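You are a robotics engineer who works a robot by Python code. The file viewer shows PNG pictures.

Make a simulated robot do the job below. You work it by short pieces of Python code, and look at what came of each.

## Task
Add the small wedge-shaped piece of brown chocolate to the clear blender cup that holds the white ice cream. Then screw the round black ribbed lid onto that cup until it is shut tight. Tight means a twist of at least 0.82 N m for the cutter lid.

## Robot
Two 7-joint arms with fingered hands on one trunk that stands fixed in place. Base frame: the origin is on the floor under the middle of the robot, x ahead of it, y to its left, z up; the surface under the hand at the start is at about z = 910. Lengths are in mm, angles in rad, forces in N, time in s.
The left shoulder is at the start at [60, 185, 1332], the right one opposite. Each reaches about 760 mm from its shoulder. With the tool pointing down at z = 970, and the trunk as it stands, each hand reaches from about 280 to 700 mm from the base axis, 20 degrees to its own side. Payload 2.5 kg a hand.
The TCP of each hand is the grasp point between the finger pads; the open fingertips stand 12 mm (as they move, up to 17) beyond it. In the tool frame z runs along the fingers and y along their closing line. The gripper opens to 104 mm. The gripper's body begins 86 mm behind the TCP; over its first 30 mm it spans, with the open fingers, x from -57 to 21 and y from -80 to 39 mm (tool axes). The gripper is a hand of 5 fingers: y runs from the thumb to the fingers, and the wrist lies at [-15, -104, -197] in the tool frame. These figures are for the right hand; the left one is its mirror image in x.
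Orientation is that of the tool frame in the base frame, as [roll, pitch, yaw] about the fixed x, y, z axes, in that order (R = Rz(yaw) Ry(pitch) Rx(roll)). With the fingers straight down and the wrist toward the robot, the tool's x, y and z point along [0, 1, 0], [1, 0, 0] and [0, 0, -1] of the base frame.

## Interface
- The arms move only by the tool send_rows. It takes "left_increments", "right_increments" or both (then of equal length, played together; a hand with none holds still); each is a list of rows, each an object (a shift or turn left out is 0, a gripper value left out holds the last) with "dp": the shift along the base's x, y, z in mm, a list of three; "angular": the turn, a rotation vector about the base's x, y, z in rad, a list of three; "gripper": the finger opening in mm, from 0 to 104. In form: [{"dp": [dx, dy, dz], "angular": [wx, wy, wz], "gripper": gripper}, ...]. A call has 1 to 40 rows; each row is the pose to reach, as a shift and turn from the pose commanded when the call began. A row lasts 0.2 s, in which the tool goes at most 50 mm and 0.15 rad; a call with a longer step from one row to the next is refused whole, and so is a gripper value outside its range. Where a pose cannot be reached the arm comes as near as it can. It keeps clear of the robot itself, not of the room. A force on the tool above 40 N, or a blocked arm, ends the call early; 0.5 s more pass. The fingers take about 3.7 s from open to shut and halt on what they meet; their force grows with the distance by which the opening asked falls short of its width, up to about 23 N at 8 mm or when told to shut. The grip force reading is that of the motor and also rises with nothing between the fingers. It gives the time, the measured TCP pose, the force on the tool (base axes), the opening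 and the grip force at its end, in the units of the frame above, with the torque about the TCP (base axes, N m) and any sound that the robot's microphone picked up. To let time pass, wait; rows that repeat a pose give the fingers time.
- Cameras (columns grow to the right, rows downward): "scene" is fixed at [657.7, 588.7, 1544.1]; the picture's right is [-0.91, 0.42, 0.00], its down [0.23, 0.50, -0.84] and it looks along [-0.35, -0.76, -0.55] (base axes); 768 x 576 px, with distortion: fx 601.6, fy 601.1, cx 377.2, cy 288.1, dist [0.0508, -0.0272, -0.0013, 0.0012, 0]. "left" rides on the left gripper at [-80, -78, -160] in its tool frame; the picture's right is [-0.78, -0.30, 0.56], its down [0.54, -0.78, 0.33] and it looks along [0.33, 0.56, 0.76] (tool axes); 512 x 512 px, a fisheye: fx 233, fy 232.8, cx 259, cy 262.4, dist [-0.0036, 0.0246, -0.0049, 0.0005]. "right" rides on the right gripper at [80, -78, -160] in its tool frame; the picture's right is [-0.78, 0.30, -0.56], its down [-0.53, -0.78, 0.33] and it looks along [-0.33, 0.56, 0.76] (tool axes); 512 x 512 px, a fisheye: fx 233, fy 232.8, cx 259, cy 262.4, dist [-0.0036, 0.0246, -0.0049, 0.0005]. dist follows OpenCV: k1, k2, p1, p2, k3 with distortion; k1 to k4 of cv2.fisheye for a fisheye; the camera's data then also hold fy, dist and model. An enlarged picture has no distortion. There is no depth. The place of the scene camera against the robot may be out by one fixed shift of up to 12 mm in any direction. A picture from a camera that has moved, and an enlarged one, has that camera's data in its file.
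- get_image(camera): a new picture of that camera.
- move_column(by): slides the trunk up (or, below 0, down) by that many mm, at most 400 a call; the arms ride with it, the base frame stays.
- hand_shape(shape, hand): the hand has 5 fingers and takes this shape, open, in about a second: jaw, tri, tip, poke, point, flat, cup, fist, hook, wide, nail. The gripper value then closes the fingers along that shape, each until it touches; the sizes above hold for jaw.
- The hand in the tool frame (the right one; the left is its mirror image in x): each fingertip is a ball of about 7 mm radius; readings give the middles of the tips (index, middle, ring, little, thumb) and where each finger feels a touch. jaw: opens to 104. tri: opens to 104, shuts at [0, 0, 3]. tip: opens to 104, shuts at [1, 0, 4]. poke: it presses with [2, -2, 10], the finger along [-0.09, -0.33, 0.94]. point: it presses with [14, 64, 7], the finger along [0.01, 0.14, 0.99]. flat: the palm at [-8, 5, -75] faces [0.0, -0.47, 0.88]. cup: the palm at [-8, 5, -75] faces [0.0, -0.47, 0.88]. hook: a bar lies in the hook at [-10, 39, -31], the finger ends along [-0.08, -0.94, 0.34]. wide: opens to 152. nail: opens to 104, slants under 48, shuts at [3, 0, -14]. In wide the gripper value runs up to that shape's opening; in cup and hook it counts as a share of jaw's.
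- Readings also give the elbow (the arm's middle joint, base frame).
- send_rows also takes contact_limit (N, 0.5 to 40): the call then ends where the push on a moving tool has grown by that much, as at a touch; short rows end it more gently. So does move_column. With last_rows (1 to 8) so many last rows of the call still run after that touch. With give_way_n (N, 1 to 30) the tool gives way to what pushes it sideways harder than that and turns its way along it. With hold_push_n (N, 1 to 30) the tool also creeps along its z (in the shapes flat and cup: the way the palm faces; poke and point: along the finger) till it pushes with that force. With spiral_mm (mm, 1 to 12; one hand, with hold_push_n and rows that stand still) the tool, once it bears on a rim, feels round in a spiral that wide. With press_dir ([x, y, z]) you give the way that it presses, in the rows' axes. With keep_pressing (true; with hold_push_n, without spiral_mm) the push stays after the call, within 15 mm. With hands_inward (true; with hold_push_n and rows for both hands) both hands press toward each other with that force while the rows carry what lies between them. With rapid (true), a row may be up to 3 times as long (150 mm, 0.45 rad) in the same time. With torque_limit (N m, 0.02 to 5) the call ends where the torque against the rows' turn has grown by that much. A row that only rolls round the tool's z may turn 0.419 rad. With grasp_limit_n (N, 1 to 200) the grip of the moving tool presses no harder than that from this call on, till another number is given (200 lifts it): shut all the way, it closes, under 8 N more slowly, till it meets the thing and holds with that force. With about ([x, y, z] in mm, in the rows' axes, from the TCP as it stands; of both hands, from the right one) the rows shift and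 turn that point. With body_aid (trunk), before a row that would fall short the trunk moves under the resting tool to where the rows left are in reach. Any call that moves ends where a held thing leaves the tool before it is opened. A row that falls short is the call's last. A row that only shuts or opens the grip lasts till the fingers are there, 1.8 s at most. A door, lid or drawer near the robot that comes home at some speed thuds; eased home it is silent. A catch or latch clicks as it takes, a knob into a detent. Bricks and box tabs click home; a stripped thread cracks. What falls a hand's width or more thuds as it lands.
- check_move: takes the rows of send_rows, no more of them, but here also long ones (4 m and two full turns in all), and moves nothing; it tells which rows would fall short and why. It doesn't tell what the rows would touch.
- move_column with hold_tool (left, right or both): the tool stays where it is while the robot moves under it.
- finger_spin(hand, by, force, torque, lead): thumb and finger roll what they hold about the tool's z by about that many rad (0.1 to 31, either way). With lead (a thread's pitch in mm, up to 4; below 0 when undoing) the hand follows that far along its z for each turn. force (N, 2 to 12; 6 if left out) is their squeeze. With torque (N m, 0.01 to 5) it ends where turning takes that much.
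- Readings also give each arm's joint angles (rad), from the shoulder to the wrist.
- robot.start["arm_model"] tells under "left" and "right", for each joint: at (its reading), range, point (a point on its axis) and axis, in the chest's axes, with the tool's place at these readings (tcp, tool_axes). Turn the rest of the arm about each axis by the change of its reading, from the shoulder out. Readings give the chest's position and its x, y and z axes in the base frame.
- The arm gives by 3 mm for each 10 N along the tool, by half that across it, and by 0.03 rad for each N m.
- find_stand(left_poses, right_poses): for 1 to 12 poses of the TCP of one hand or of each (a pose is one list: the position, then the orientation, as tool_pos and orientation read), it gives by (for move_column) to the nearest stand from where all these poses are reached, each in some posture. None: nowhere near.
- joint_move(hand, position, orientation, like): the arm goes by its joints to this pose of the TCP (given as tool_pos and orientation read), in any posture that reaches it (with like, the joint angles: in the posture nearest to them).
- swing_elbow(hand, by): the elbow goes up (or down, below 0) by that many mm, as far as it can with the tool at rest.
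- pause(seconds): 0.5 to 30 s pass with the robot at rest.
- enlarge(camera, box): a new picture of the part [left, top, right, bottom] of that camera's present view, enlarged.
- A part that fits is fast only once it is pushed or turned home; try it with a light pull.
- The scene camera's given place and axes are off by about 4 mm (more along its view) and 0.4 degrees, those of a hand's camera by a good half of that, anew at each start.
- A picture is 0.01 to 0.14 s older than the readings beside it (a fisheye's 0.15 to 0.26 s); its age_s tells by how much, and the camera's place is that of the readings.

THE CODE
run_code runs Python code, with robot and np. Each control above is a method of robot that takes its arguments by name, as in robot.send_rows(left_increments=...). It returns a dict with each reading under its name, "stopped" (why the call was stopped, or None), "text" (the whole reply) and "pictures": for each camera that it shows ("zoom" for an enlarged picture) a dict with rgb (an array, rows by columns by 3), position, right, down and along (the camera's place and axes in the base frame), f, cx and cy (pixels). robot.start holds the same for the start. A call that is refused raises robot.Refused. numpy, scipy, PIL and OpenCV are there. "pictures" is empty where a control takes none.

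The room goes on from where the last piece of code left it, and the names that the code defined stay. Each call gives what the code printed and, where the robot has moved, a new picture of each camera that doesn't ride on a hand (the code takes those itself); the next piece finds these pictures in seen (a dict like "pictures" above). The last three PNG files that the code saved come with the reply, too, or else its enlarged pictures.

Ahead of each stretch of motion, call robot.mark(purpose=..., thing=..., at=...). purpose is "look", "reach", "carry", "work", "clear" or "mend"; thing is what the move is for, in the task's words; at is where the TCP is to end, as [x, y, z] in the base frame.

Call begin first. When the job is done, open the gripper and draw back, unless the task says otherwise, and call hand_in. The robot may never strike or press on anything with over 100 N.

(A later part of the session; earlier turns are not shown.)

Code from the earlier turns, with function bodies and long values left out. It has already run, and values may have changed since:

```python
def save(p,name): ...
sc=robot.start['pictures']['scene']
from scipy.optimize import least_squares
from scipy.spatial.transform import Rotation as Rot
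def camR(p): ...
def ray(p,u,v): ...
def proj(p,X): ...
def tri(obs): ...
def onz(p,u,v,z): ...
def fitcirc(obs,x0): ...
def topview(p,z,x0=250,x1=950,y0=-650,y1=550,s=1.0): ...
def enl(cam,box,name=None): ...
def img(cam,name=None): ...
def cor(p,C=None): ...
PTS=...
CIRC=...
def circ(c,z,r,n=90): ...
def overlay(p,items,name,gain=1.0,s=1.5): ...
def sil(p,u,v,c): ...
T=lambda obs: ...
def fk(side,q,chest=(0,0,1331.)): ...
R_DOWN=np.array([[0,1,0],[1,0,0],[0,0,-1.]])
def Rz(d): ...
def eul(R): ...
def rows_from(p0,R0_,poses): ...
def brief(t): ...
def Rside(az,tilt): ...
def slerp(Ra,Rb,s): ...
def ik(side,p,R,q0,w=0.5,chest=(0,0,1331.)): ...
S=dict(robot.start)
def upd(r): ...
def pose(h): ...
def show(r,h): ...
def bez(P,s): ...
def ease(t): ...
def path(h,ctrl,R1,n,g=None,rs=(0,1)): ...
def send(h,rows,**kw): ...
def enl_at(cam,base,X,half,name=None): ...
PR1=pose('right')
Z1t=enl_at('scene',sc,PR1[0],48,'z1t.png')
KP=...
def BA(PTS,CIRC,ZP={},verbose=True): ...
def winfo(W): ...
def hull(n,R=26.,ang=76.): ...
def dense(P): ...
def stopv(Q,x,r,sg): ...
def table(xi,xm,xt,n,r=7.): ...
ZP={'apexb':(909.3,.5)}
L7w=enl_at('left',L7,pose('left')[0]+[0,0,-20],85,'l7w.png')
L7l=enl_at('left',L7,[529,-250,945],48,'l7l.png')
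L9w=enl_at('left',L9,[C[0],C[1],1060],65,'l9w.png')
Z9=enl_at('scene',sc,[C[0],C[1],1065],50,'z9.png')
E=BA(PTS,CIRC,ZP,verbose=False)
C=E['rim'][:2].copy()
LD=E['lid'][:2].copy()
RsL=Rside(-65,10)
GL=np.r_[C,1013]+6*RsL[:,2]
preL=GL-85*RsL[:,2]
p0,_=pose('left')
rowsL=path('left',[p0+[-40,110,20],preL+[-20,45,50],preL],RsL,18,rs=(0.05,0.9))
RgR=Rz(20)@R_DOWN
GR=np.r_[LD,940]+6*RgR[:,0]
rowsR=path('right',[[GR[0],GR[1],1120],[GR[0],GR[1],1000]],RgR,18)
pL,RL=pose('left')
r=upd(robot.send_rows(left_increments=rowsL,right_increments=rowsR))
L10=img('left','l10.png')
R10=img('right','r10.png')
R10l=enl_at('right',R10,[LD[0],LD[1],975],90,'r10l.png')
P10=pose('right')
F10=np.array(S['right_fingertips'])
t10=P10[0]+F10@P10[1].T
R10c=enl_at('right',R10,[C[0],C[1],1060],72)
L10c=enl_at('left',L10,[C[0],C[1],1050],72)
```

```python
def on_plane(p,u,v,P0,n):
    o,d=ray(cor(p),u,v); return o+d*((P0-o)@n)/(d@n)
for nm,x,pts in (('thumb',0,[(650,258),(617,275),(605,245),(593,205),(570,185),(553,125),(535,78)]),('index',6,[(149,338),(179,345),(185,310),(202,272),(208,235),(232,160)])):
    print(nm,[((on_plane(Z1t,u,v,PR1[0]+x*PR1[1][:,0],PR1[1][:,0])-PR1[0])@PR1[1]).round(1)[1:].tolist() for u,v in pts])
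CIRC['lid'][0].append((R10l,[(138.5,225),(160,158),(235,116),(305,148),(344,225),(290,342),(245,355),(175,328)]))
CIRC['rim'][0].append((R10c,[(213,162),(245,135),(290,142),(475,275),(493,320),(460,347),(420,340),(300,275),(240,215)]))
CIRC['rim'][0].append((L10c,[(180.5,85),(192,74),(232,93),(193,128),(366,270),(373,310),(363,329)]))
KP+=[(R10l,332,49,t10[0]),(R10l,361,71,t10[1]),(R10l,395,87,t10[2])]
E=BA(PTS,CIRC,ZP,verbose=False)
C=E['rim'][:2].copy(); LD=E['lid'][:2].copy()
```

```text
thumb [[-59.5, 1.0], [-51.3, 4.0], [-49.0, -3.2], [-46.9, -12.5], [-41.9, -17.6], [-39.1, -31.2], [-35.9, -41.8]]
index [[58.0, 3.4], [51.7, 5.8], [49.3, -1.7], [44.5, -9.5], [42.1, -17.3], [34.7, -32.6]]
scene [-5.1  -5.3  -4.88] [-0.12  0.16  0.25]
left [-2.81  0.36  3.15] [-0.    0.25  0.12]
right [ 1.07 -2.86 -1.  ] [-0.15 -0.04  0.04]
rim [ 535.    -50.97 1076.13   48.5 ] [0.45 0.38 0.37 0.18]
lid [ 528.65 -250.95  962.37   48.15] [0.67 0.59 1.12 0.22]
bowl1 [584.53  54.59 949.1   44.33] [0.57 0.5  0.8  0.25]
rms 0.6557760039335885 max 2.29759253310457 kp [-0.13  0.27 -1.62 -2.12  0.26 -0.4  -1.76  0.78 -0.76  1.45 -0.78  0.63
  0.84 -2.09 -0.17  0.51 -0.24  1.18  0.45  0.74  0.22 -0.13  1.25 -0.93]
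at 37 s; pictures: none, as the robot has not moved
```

```python
GL=np.r_[C,1014]+10*RsL[:,2]
RgR=Rz(10)@R_DOWN; GR=np.r_[LD,947.5]+7*RgR[:,0]
robot.mark(purpose='reach',thing='clear blender cup (left hand) and round black ribbed lid (right hand)',at=[float(v) for v in GR])
rowsL=path('left',[GL],RsL,8,g=128); rowsR=path('right',[[GR[0],GR[1],980],GR],RgR,8,g=130,rs=(0,.6))
r=upd(robot.send_rows(left_increments=rowsL,right_increments=rowsR)); show(r,'both')
if r['stopped'] is None:
    r=upd(robot.send_rows(left_increments=[dict(gripper=70.)]*3,right_increments=[dict(gripper=60.)]*3,grasp_limit_n=14)); show(r,'both')
L11=img('left','l11.png'); R11=img('right'); R11l=enl_at('right',R11,[LD[0],LD[1],950],95,'r11l.png'); Z11=enl_at('scene',sc,[C[0],C[1],1050],90,'z11.png')
```

```text
stopped: None
clock: 39.5
left_tool_pos: [538.5, -60.0, 1012.0]
left_orientation: [-3.124, 1.394, 2.023]
left_contact_force: [-1.2, -0.3, 0.4]
left_ft_torque: [0.03, 0.0, -0.01]
left_finger_gap: 128.0
left_grasp_force: 0.0
left_shape: wide
left_fingertips: [[-5.5, 70.2, -3.9], [11.7, 71.0, -2.4], [27.9, 70.9, -7.0], [42.8, 67.9, -27.8], [0.4, -71.0, -5.8]]
left_joint angles: [0.213, 0.072, -0.534, 1.347, -0.101, -0.073, 1.74]
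left_elbow: [134.3, 193.8, 1070.4]
right_tool_pos: [527.8, -243.3, 948.9]
right_orientation: [-3.141, 0.006, 1.746]
right_contact_force: [-0.3, 0.3, -0.2]
right_ft_torque: [0.01, 0.0, 0.04]
right_finger_gap: 129.3
right_grasp_force: 0.1
right_shape: wide
right_fingertips: [[5.1, 71.2, -5.9], [-10.7, 72.1, -4.6], [-27.6, 72.7, -6.8], [-42.2, 65.4, -24.8], [0.5, -71.5, -5.1]]
right_joint angles: [0.803, 0.887, -1.114, 1.463, -2.313, 0.764, -2.653]
right_elbow: [201.4, -381.0, 1207.0]
left joints allow a turn about the tool's z of: [1.047, -2.618]
right joints allow a turn about the tool's z of: [2.094, -0.175]
trunk travel left (down, up): [-726.0, 214.0]
chest position: [0.1, 0.4, 1330.9]
stopped: None
clock: 41.3
left_tool_pos: [539.4, -60.5, 1010.8]
left_orientation: [3.124, 1.392, 1.991]
left_contact_force: [0.6, 1.0, 0.1]
left_mean force: [0.52, 0.38, -0.06]
left_ft_torque: [0.17, -0.16, 0.03]
left_finger_gap: 93.4
left_grasp_force: 14.1
left_shape: wide
left_fingertips: [[-5.3, 47.6, 4.2], [11.4, 47.0, 4.1], [27.9, 46.2, 1.3], [41.6, 45.0, -13.0], [-0.8, -52.7, 3.3]]
left_touch: [[-7.8, 44.0, -16.5], [11.4, 42.1, 3.2], [27.1, 41.1, 0.3], [41.2, 36.8, -21.1], [-2.9, -42.3, -21.1]]
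left_joint angles: [0.213, 0.073, -0.534, 1.347, -0.105, -0.07, 1.737]
left_elbow: [135.3, 197.7, 1068.1]
right_tool_pos: [528.5, -242.2, 949.2]
right_orientation: [-3.14, 0.006, 1.746]
right_contact_force: [0.3, 0.0, 3.5]
right_mean force: [0.45, -0.1, 1.25]
right_ft_torque: [0.01, 0.14, -0.01]
right_finger_gap: 96.9
right_grasp_force: 14.2
right_shape: wide
right_fingertips: [[6.1, 57.4, 2.5], [-10.7, 55.7, 3.9], [-27.5, 52.9, 0.0], [-43.0, 50.6, -16.6], [0.3, -58.7, 2.5]]
right_touch: [[6.9, 49.1, -12.1], [-11.0, 51.4, 4.1], [-24.9, 48.0, -0.4], -, [1.3, -48.9, -11.7]]
right_joint angles: [0.808, 0.888, -1.112, 1.463, -2.306, 0.77, -2.658]
right_elbow: [196.7, -380.8, 1208.8]
left joints allow a turn about the tool's z of: [1.047, -2.618]
right joints allow a turn about the tool's z of: [2.094, -0.175]
trunk travel left (down, up): [-726.0, 214.0]
chest position: [0.1, 0.5, 1330.9]
at 41 s; pictures: scene, l11.png, r11l.png, z11.png
```

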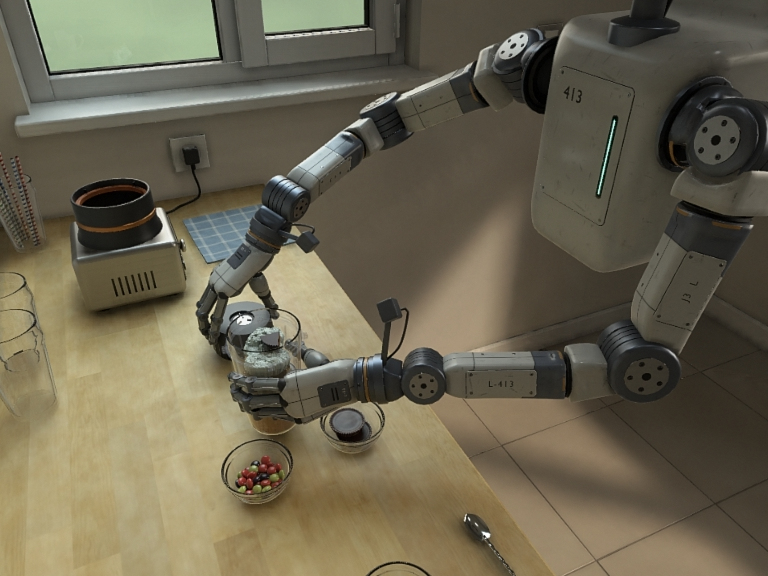

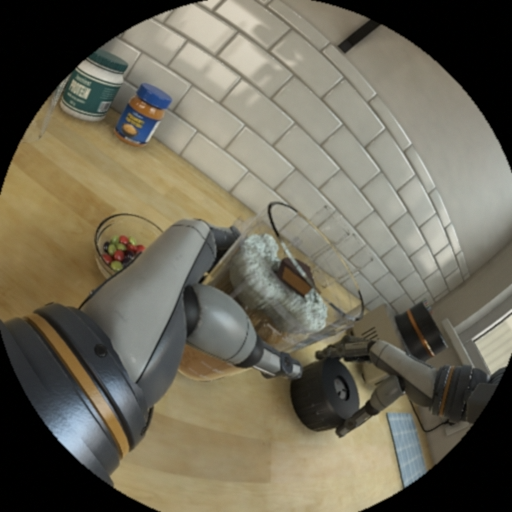

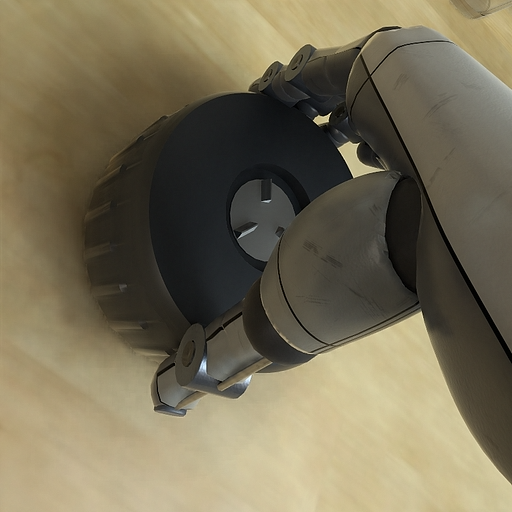

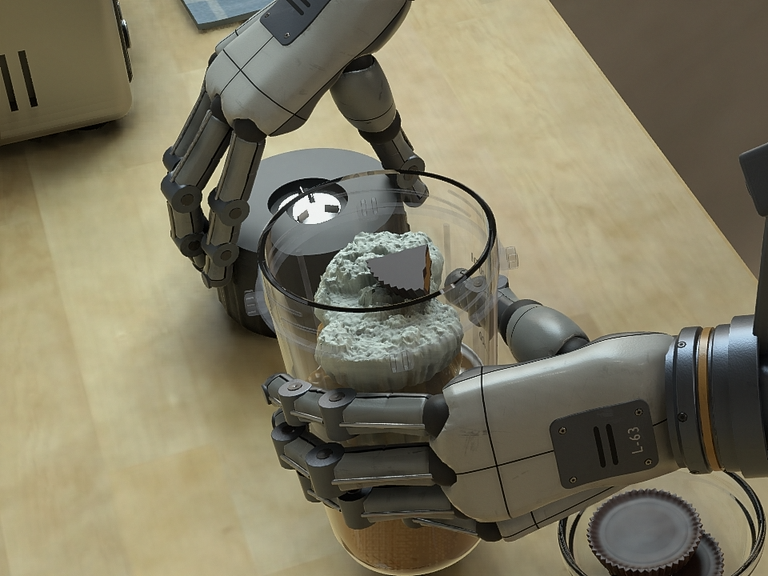

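```python
P11=pose('right'); p0,Ra=P11
lid_t=(np.r_[LD,E['lid'][2]]-p0)@Ra; print('lid top centre in tool',lid_t)
Rb_=Rz(17)@Ra
tgt=np.r_[C,1076+14+53]-Rb_@lid_t
robot.mark(purpose='carry',thing='round black ribbed lid',at=[float(tgt[0]),float(tgt[1]),1105])
r=send('right',[dict(dp=[0,0,z]) for z in (3,10,22,38)])
if r['stopped'] is None and S['right_finger_gap']>93 and S['right_grasp_force']>10:
    p1,_=pose('right')
    rows=path('right',[[p1[0],p1[1],1140],[p1[0],p1[1]+30,1150],[tgt[0],tgt[1]-40,1150],tgt],Rb_,15,rs=(0.3,1))
    print([(round(p1[1]+k['dp'][1]),round(p1[2]+k['dp'][2])) for k in rows])
    t=robot.check_move(right_increments=rows)['text']; print(brief(t))
    ok=all(p1[2]+k['dp'][2]>1124 for k in rows if p1[1]+k['dp'][1]>-160)
    if 'every row' in t and ok: r=send('right',rows)
L12=img('left'); R12=img('right')
L12c=enl_at('left',L12,[C[0],C[1],1095],100,'a.png'); R12l=enl_at('right',R12,pose('right')[0]+[0,0,-15],100,'b.png'); Z12=enl_at('scene',sc,[C[0],C[1],1095],60,'c.png')
```

```text
lid top centre in tool [ -8.72  -1.39 -13.11]
stopped: None
clock: 42.6
right_tool_pos: [527.4, -242.9, 985.1]
right_orientation: [-3.141, 0.006, 1.747]
right_contact_force: [0.6, -0.2, -0.9]
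right_ft_torque: [0.02, -0.01, 0.03]
right_finger_gap: 97.8
right_grasp_force: 14.2
right_shape: wide
right_fingertips: [[6.1, 57.4, 2.5], [-11.9, 55.3, 3.8], [-27.5, 52.9, 0.0], [-43.0, 50.6, -16.6], [0.3, -58.7, 2.5]]
right_touch: [[6.0, 48.0, -12.4], [-10.7, 51.1, 5.3], [-25.4, 47.2, -0.1], -, [1.4, -48.9, -10.4]]
right_joint angles: [0.857, 0.937, -1.093, 1.557, -2.269, 0.855, -2.648]
right_elbow: [196.2, -393.4, 1226.2]
right joints allow a turn about the tool's z of: [2.269, -0.175]
trunk travel left (down, up): [-726.0, 214.0]
chest position: [0.3, 0.3, 1330.9]
[(-243, 992), (-243, 1010), (-241, 1037), (-237, 1066), (-228, 1094), (-214, 1116), (-192, 1131), (-165, 1140), (-135, 1143), (-106, 1143), (-81, 1140), (-62, 1136), (-51, 1133), (-44, 1131), (-43, 1130)]
every row is in reach
stopped: None
clock: 45.9
right_tool_pos: [532.9, -42.6, 1130.9]
right_orientation: [-3.139, -0.001, 2.039]
right_contact_force: [-0.9, -0.2, -1.6]
right_ft_torque: [-0.01, 0.0, 0.0]
right_finger_gap: 100.6
right_grasp_force: 14.2
right_shape: wide
right_fingertips: [[6.1, 57.4, 2.5], [-11.1, 55.6, 3.5], [-28.0, 51.5, 0.8], [-43.0, 50.6, -16.6], [-0.2, -57.6, 2.4]]
right_touch: [[5.7, 48.3, -11.6], [-9.9, 51.5, 3.7], [-24.8, 47.2, 0.9], -, [0.1, -49.1, -12.2]]
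right_joint angles: [1.248, 0.52, -1.127, 1.623, -2.171, 1.293, -2.608]
right_elbow: [292.4, -304.8, 1263.1]
right joints allow a turn about the tool's z of: [2.094, -0.175]
trunk travel left (down, up): [-726.0, 214.0]
chest position: [0.4, 0.5, 1330.9]
at 46 s; pictures: scene, a.png, b.png, c.png
```

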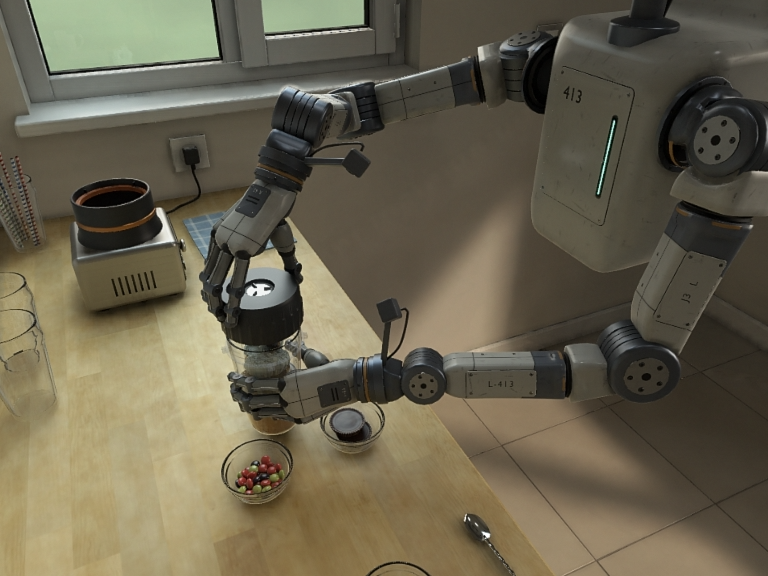

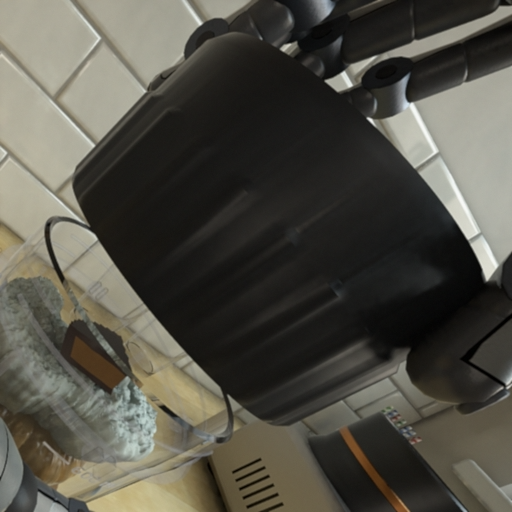

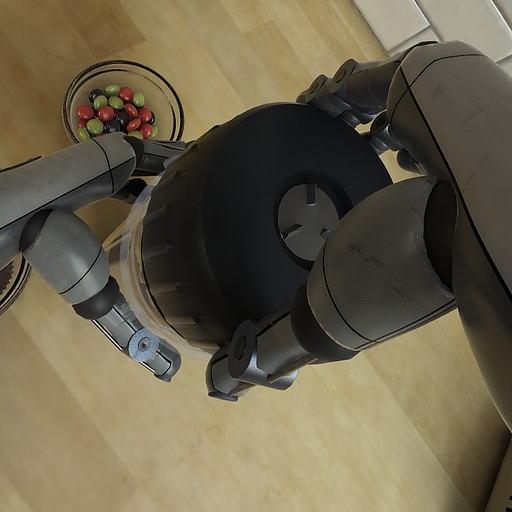

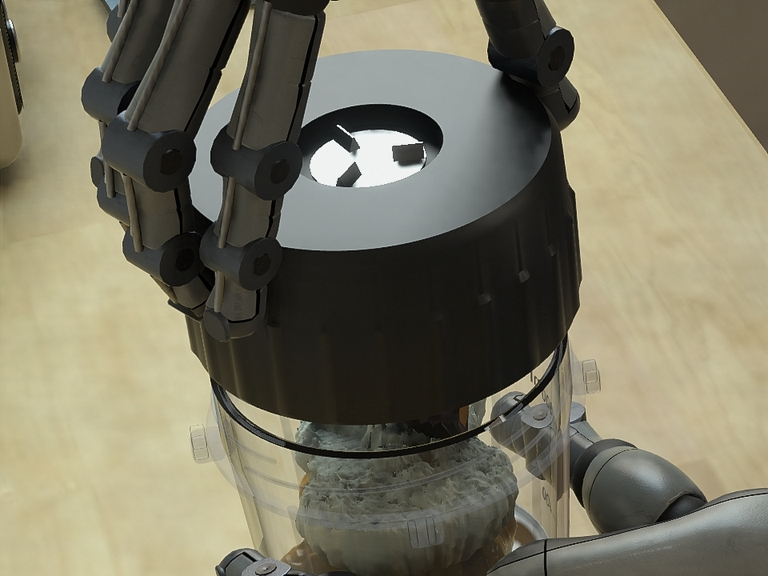

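```python
p0,Ra=pose('right'); lt=p0+Ra@lid_t; print(lt)
L12d=enl_at('left',L12,[C[0],C[1],1080],95)
it=[circ(lt,lt[2],48.1),circ(lt,lt[2]-52.8,52),circ(C,E['rim'][2],48.5)]
overlay(L12d,it,'a.png',1.8,2); overlay(R12l,it,'b.png',1.8,2); overlay(Z12,it,'c.png',1.6,2)
```

```text
[ 535.63  -51.01 1144.01]
at 46 s; pictures: a.png, b.png, c.png
```

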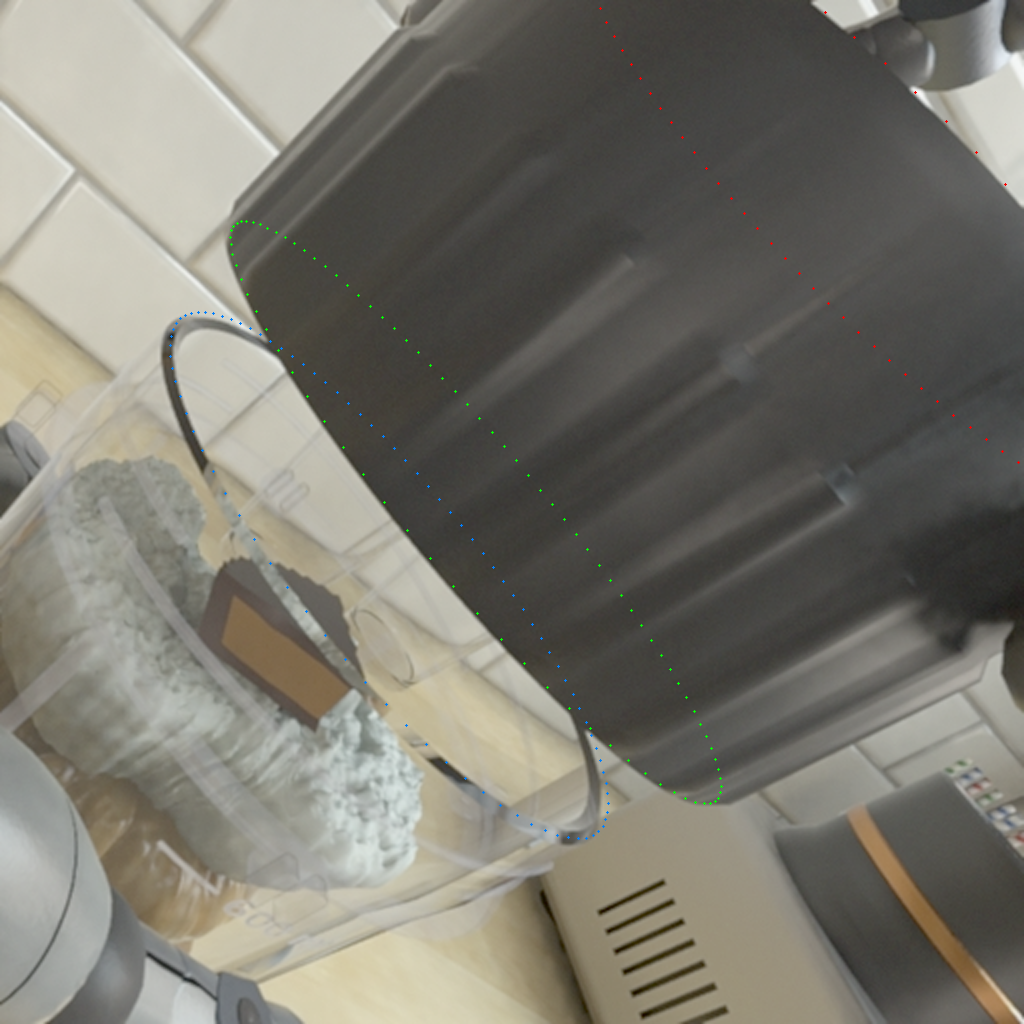

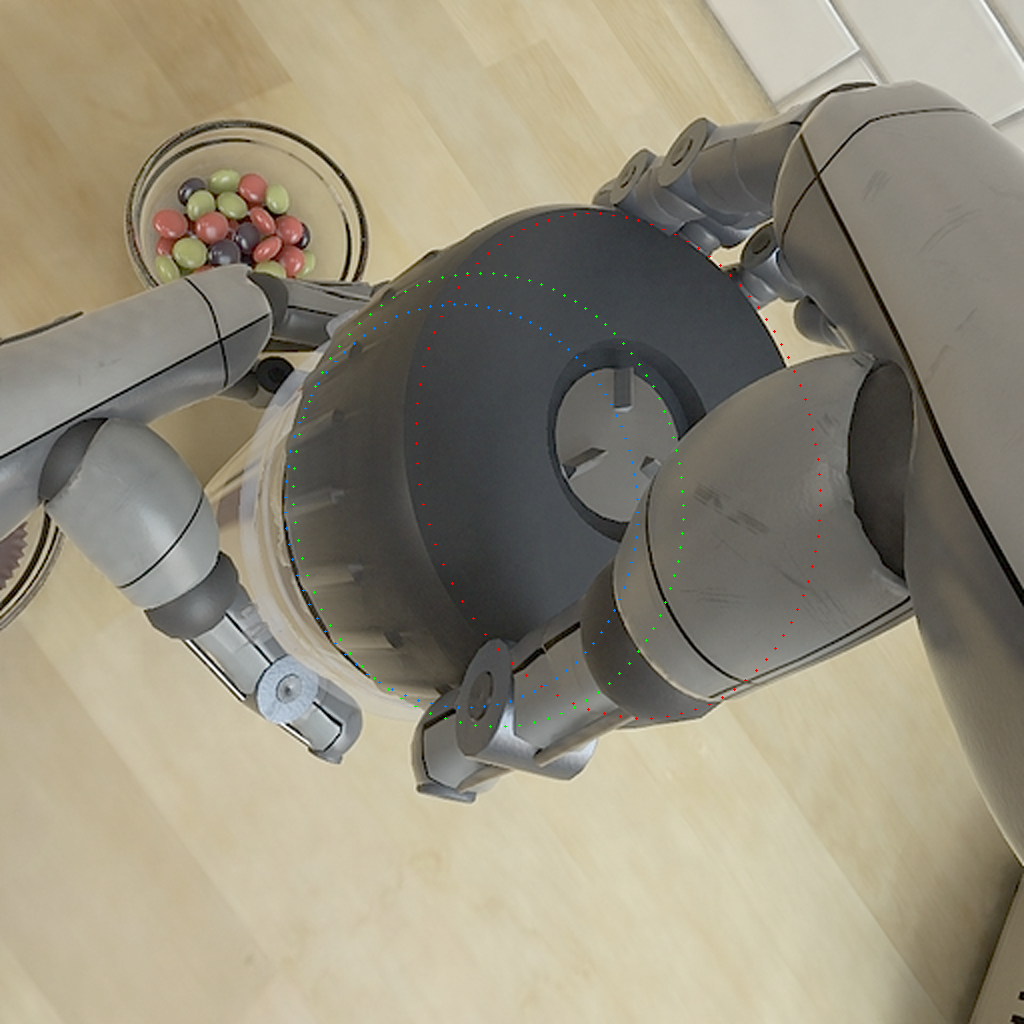

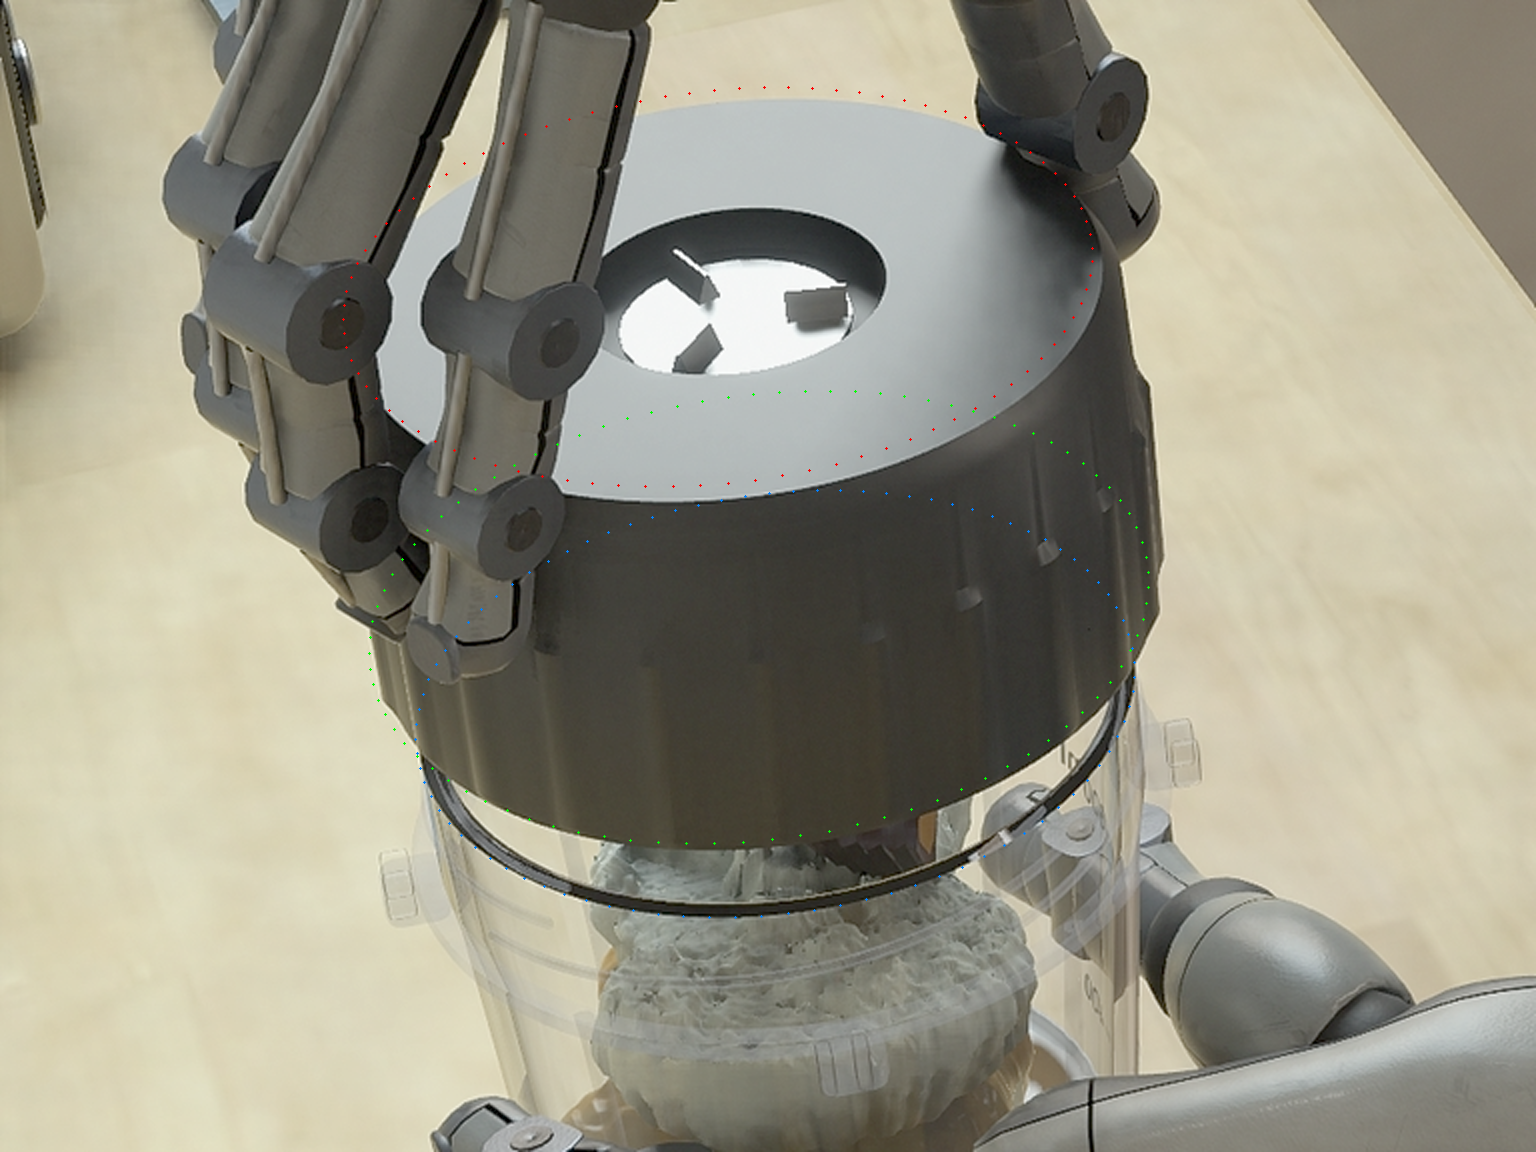

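```python
h=lambda L:[((u+.5)/2-.5,(v+.5)/2-.5) for u,v in L]
obs=[('top',Z12,h([(660,113),(790,99),(900,108),(1090,225),(1102,270),(1060,360),(960,435),(800,492),(660,502),(570,494),(400,425),(430,208)])),
('top',R12l,h([(403,440),(415,345),(450,270),(500,226),(570,207),(640,222),(740,292),(783,362),(420,545),(465,630)])),
('bot',Z12,h([(480,802),(580,837),(700,850),(820,842),(950,805),(1060,742),(1120,685),(430,764)])),
('bot',L12d,h([(227,243),(245,300),(300,385),(380,497),(470,605),(560,699),(650,775),(715,806)])),
('rim',Z12,h([(421,762),(455,830),(550,890),(720,916),(880,897),(1060,810),(1120,735),(1135,680)])),
('rim',L12d,h([(162,365),(170,330),(200,316),(250,329),(176,425),(200,470),(586,730),(602,795),(595,832),(570,844),(450,786),(430,769)]))]
def cpts(c,n,r):
    n=n/np.linalg.norm(n); a=np.cross(n,[0,1,0]); a/=np.linalg.norm(a); b=np.cross(n,a); t=np.linspace(0,2*np.pi,721)
    return c+r*(np.outer(np.cos(t),a)+np.outer(np.sin(t),b))
def sdist(p,P,pts):
    q=cor(p); uv=proj(q,P); out=[]
    for w in pts:
        i=min(np.argmin(((uv-w)**2).sum(1)),len(uv)-2); t=uv[i+1]-uv[i]; t/=np.linalg.norm(t); e=w-uv[i]
        out.append((t[0]*e[1]-t[1]*e[0])*((P[i]-q['position'])@q['along'])/q['f'])
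    return out
def res(x):
    n=np.array([x[3],x[4],1]); out=[]
    for k,p,pts in obs:
        off={'scene':np.zeros(3),'left':x[10:13],'right':x[13:16]}[p['cam']]
        P={'bot':lambda:cpts(x[:3],n,x[8]),'top':lambda:cpts(x[:3]+x[9]*n,n,48.15),'rim':lambda:cpts(x[5:8],np.array([0,0,1.]),48.5)}[k]()
        out+=sdist(p,P+off,np.array(pts))
    return np.r_[np.array(out)/0.25,x[10:16]/1.0,(x[8]-52)/1,(x[9]-52.5)/1]
s=least_squares(res,np.r_[C,1091,0,0,C,1076,52,52.5,np.zeros(6)],diff_step=None,x_scale=np.r_[1,1,1,.01,.01,np.ones(11)])
X=s.x; print('lid bottom',X[:3],'tilt deg',np.degrees(X[3:5]),'rim',X[5:8],X[8:],np.std(s.fun)); print(np.sqrt(np.diag(np.linalg.inv(s.jac.T@s.jac))))
```

```text
lid bottom [ 534.69  -49.03 1091.89] tilt deg [ 0.36 -0.09] rim [ 534.75  -51.11 1075.51] [52.44 50.91 -0.91  0.84 -0.11 -1.38  0.41  1.45] 1.2333469438572708
[0.21 0.58 0.45 0.   0.   0.16 0.55 0.46 0.21 0.24 0.31 0.56 0.45 0.38
 0.55 0.57]
at 46 s; pictures: none, as the robot has not moved
```

```python
p0,Ra=pose('right'); lidb_t=(np.array([534.6,-49.3,1091.5])-p0)@Ra; print(lidb_t)
robot.mark(purpose='carry',thing='round black ribbed lid',at=[float(p0[0]),float(p0[1]-1.8),1100])
rows=[dict(dp=[0.2,-1.8,-z]) for z in (4,9,13,16,19,22,25,28,31,34,37,40)]
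r=send('right',rows,contact_limit=5)
p1,R1_=pose('right'); print('lid bottom',p1+R1_@lidb_t)
L13=img('left'); L13c=enl_at('left',L13,[C[0],C[1],1075],100,'a.png'); Z13=enl_at('scene',sc,[C[0],C[1],1085],60,'c.png')
```

```text
[-6.79 -1.4  39.4 ]
stopped: stopped in row 7 (right hand): the force on the tool changed by as much as was asked; the commanded pose now lies on the row's line, as far along as the tool got
clock: 47.8
right_tool_pos: [532.5, -45.2, 1113.3]
right_orientation: [-3.137, -0.001, 2.039]
right_contact_force: [-0.6, -0.1, -2.9]
right_ft_torque: [0.01, -0.01, -0.05]
right_finger_gap: 99.2
right_grasp_force: 13.8
right_shape: wide
right_fingertips: [[7.1, 57.7, 2.8], [-11.7, 55.6, 4.2], [-27.0, 51.7, 0.6], [-43.0, 50.6, -16.6], [0.4, -59.9, 1.2]]
right_touch: [[6.9, 48.0, -11.0], [-10.0, 50.6, 3.5], [-25.0, 47.1, 1.7], -, [1.0, -50.5, -11.9]]
right_joint angles: [1.216, 0.532, -1.145, 1.62, -2.19, 1.253, -2.609]
right_elbow: [288.8, -307.5, 1253.9]
right joints allow a turn about the tool's z of: [2.094, -0.175]
trunk travel left (down, up): [-726.0, 214.0]
chest position: [0.3, 0.3, 1330.8]
stopped in row 7 (right hand): the force on the tool changed by as much as was asked; the commanded pose now lies on the row's line, as far along as the tool got
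lid bottom [ 534.13  -51.94 1073.9 ]
at 48 s; pictures: scene, a.png, c.png
```

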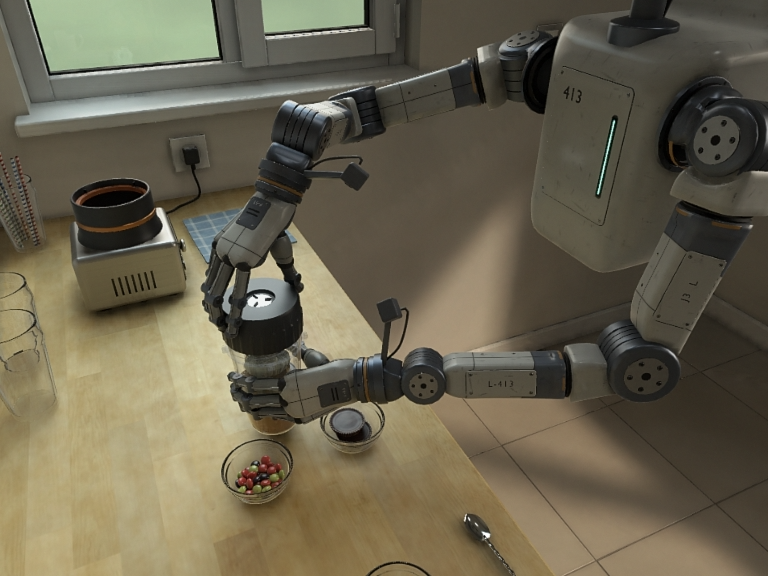

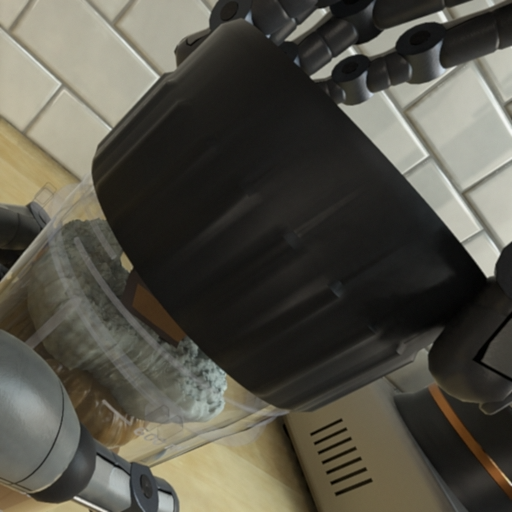

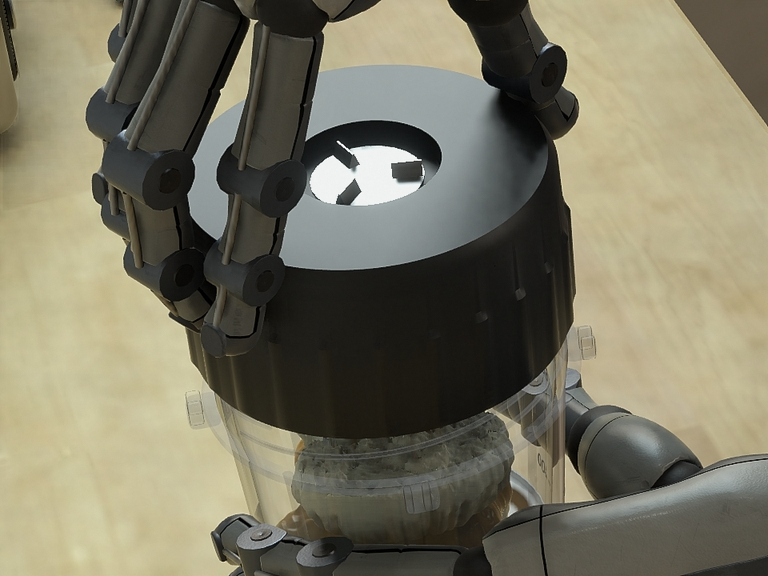

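```python
lb=p1+R1_@lidb_t
it=[circ(lb,lb[2]+51.3,48.15),circ(lb,lb[2],52.4),circ([534.75,-51.1],1053,52)]
R13=img('right'); R13l=enl_at('right',R13,pose('right')[0]+[0,0,-15],100)
overlay(L13c,it,'a.png',1.8,2); overlay(R13l,it,'b.png',1.8,2); overlay(Z13,it,'c.png',1.6,2)
print({k:S[k] for k in S if k.startswith('left')})
```

```text
{'left_tool_pos': [539.5, -60.8, 1010.7], 'left_orientation': [3.115, 1.391, 1.98], 'left_contact_force': [1.1, -0.3, -0.3], 'left_ft_torque': [0.09, -0.11, -0.02], 'left_finger_gap': 92.6, 'left_grasp_force': 13.5, 'left_shape': 'wide', 'left_fingertips': [[-5.3, 47.6, 4.2], [11.4, 47.0, 4.1], [27.9, 46.2, 1.3], [42.1, 44.2, -13.4], [-1.1, -54.5, 2.8]], 'left_joint angles': [0.211, 0.072, -0.532, 1.347, -0.106, -0.066, 1.735], 'left_elbow': [133.6, 198.7, 1066.1], "left joints allow a turn about the tool's z of": [1.047, -2.618], 'left_touch': [[-7.9, 43.6, -16.0], [10.6, 41.7, 3.0], [27.7, 41.4, -0.9], [42.3, 37.0, -20.7], [-3.5, -42.2, -22.2]], 'left_mean force': [0.52, 0.38, -0.06]}
at 48 s; pictures: a.png, b.png, c.png
```

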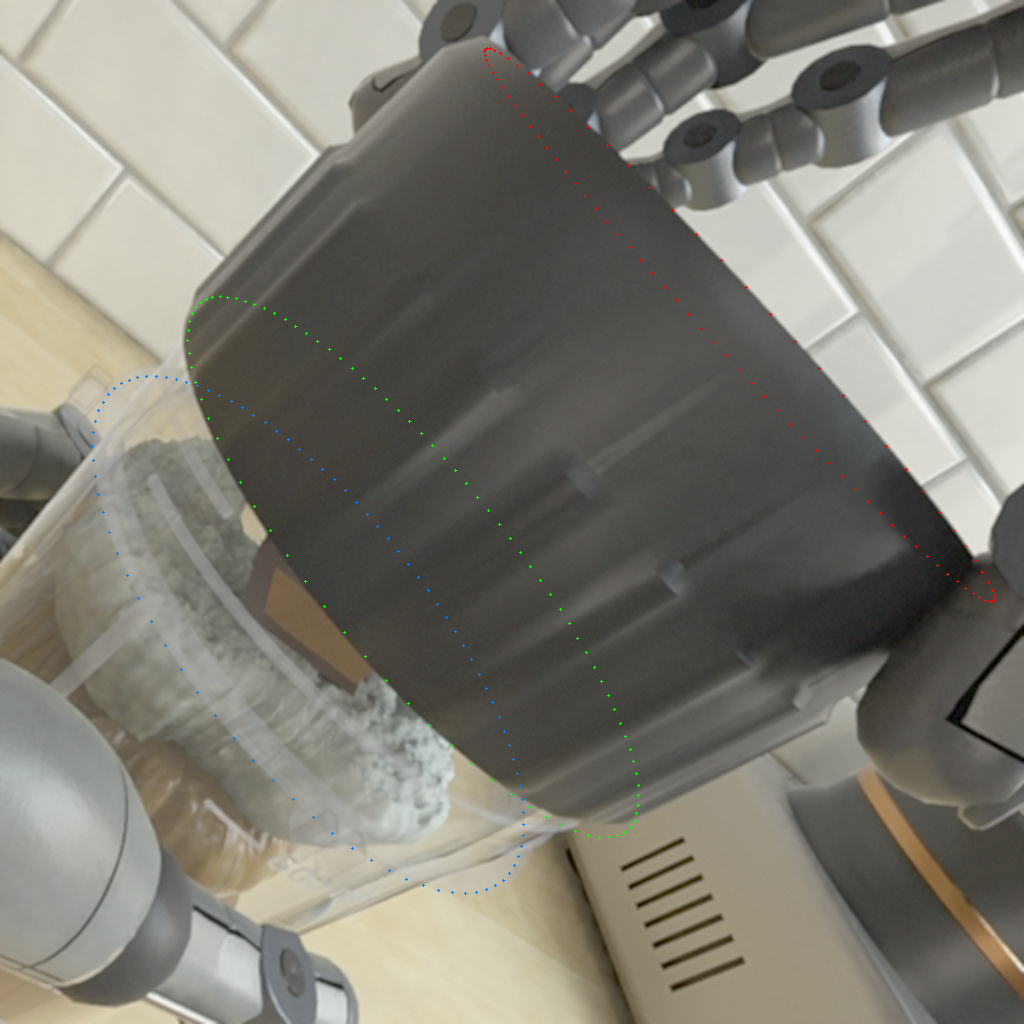

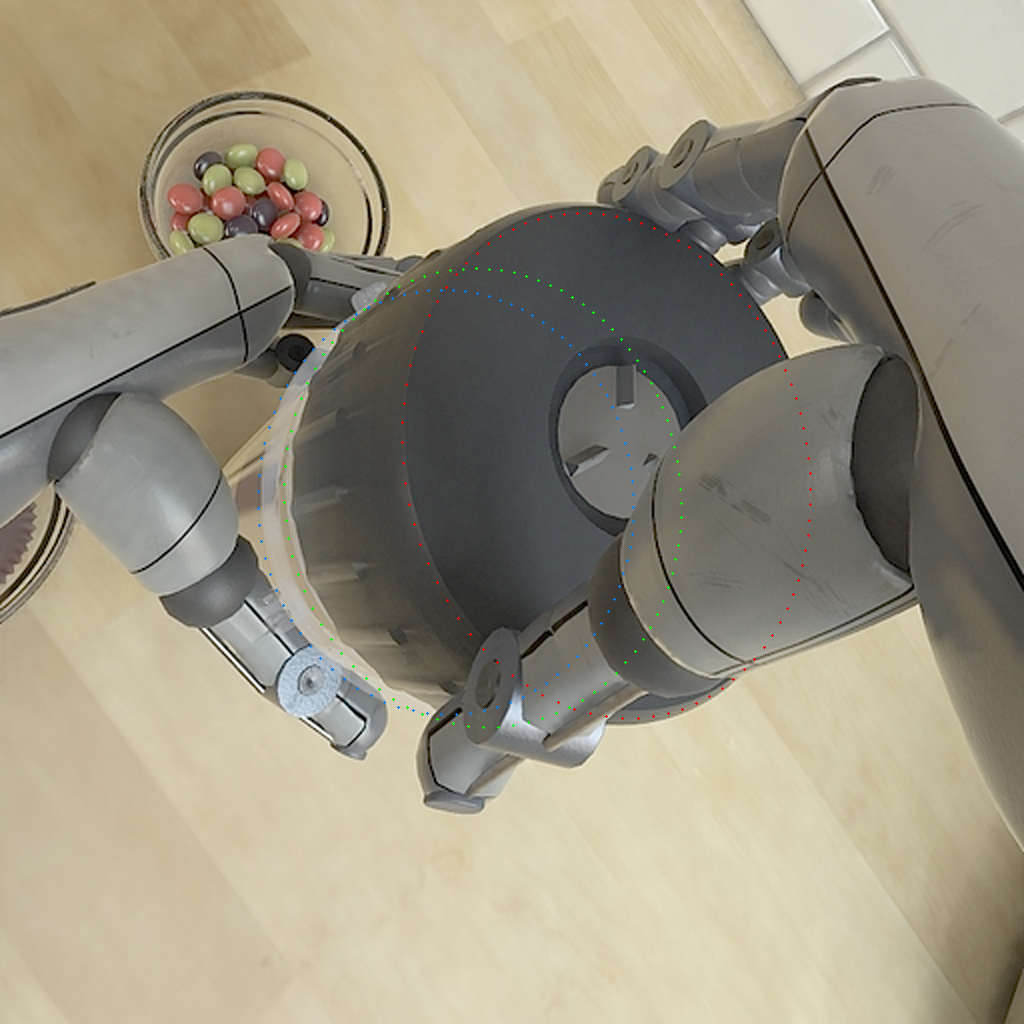

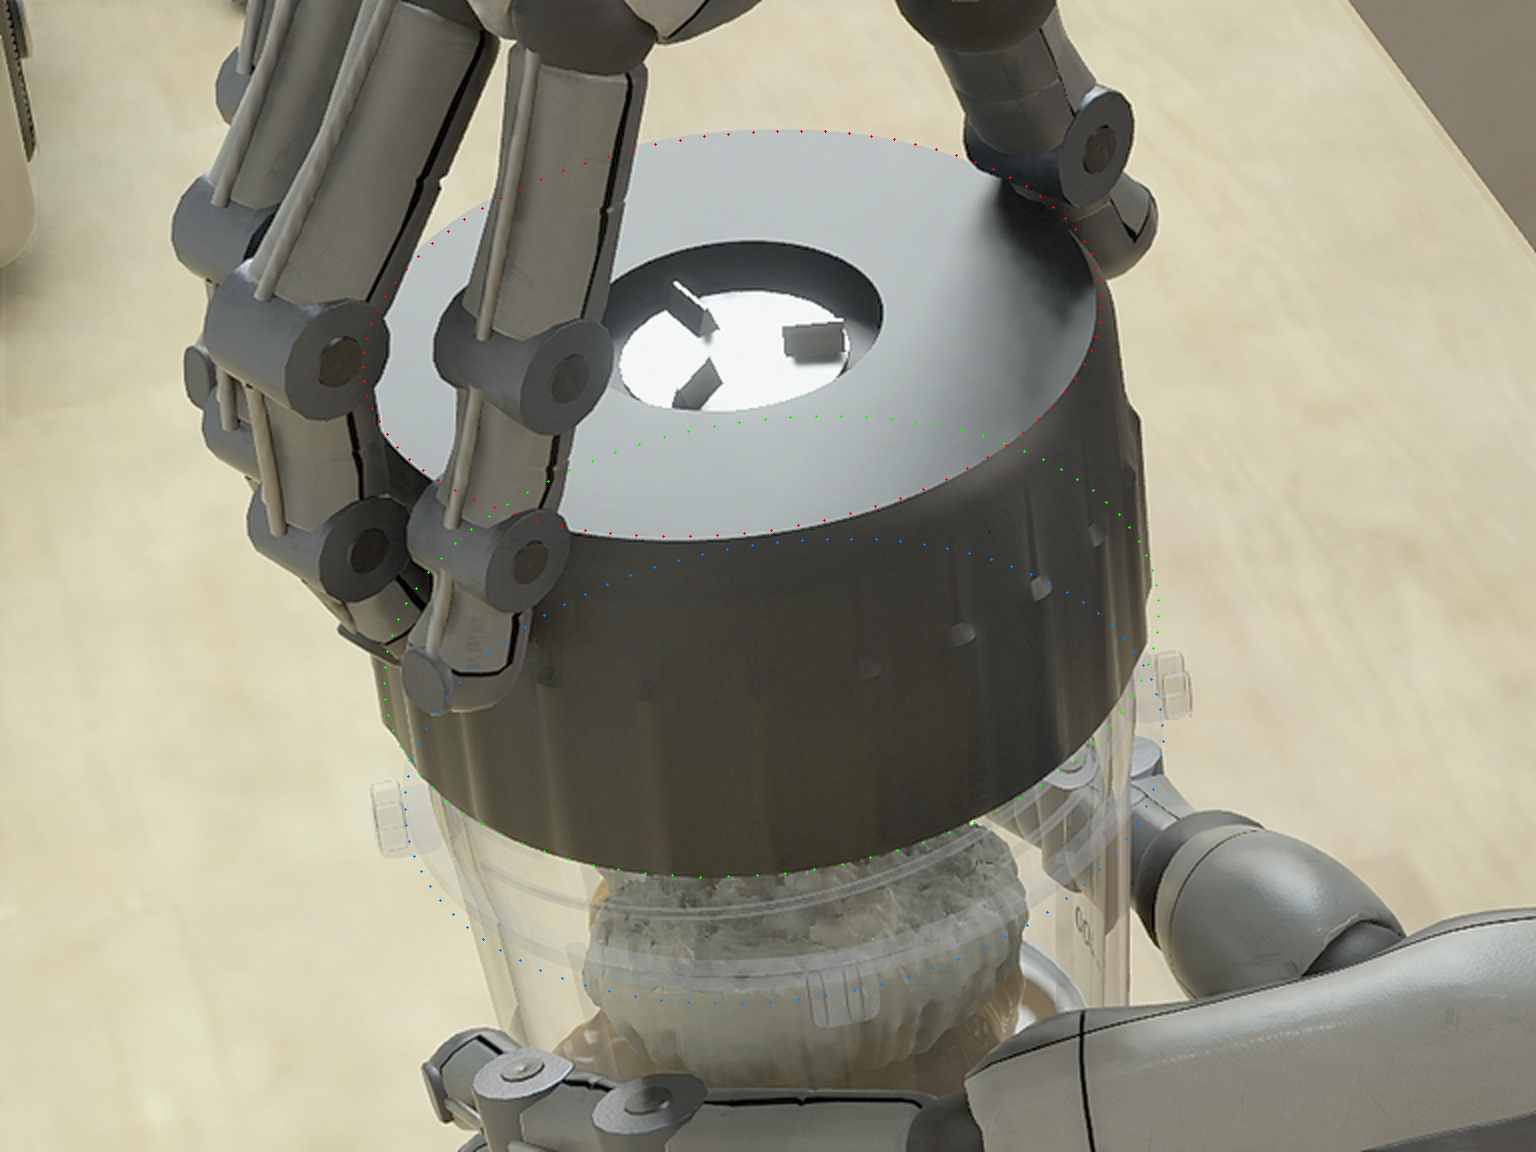

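```python
robot.mark(purpose='work',thing='round black ribbed lid',at=[float(p1[0]),float(p1[1]),1102])
r=send('right',[dict()]*3,hold_push_n=8,spiral_mm=3)
p1,R1_=pose('right'); lb=p1+R1_@lidb_t; print('lid bottom',lb)
print({k:S[k] for k in ('left_tool_pos','left_contact_force','left_ft_torque')})
L14=img('left'); L14c=enl_at('left',L14,[C[0],C[1],1075],100); Z14=enl_at('scene',sc,[C[0],C[1],1085],60)
it=[circ(lb,lb[2]+51.3,48.15),circ(lb,lb[2],52.4),circ([534.75,-51.1],1054.5,52)]
overlay(L14c,it,'a.png',1.8,2); overlay(Z14,it,'c.png',1.6,2)
```

```text
stopped: None
clock: 65.3
right_tool_pos: [534.5, -43.2, 1105.9]
right_orientation: [-3.138, 0.019, 2.03]
right_contact_force: [-0.3, -1.7, 1.1]
right_mean force: [-0.03, 0.43, 3.08]
right_ft_torque: [0.1, -0.17, -0.07]
right_finger_gap: 101.8
right_grasp_force: 14.2
right_shape: wide
right_fingertips: [[6.4, 57.8, 3.1], [-11.6, 53.8, 4.7], [-28.6, 50.4, -0.3], [-43.0, 50.6, -16.6], [-0.4, -59.2, 1.4]]
right_touch: [[6.1, 47.0, -10.3], [-10.8, 49.0, 5.0], [-25.0, 45.2, 0.3], -, [1.2, -50.6, -10.6]]
right_joint angles: [1.223, 0.522, -1.182, 1.609, -2.213, 1.241, -2.588]
right_elbow: [291.8, -299.2, 1255.1]
right joints allow a turn about the tool's z of: [2.094, -0.175]
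the right tool went since the first touch: [1.3, 1.6, 0.6]
trunk travel left (down, up): [-726.0, 214.0]
chest position: [-0.0, 0.3, 1330.9]
lid bottom [ 536.45  -50.64 1066.64]
{'left_tool_pos': [539.2, -60.4, 1010.9], 'left_contact_force': [0.0, 1.4, 0.1], 'left_ft_torque': [-0.01, 0.08, 0.04]}
at 65 s; pictures: scene, a.png, c.png
```

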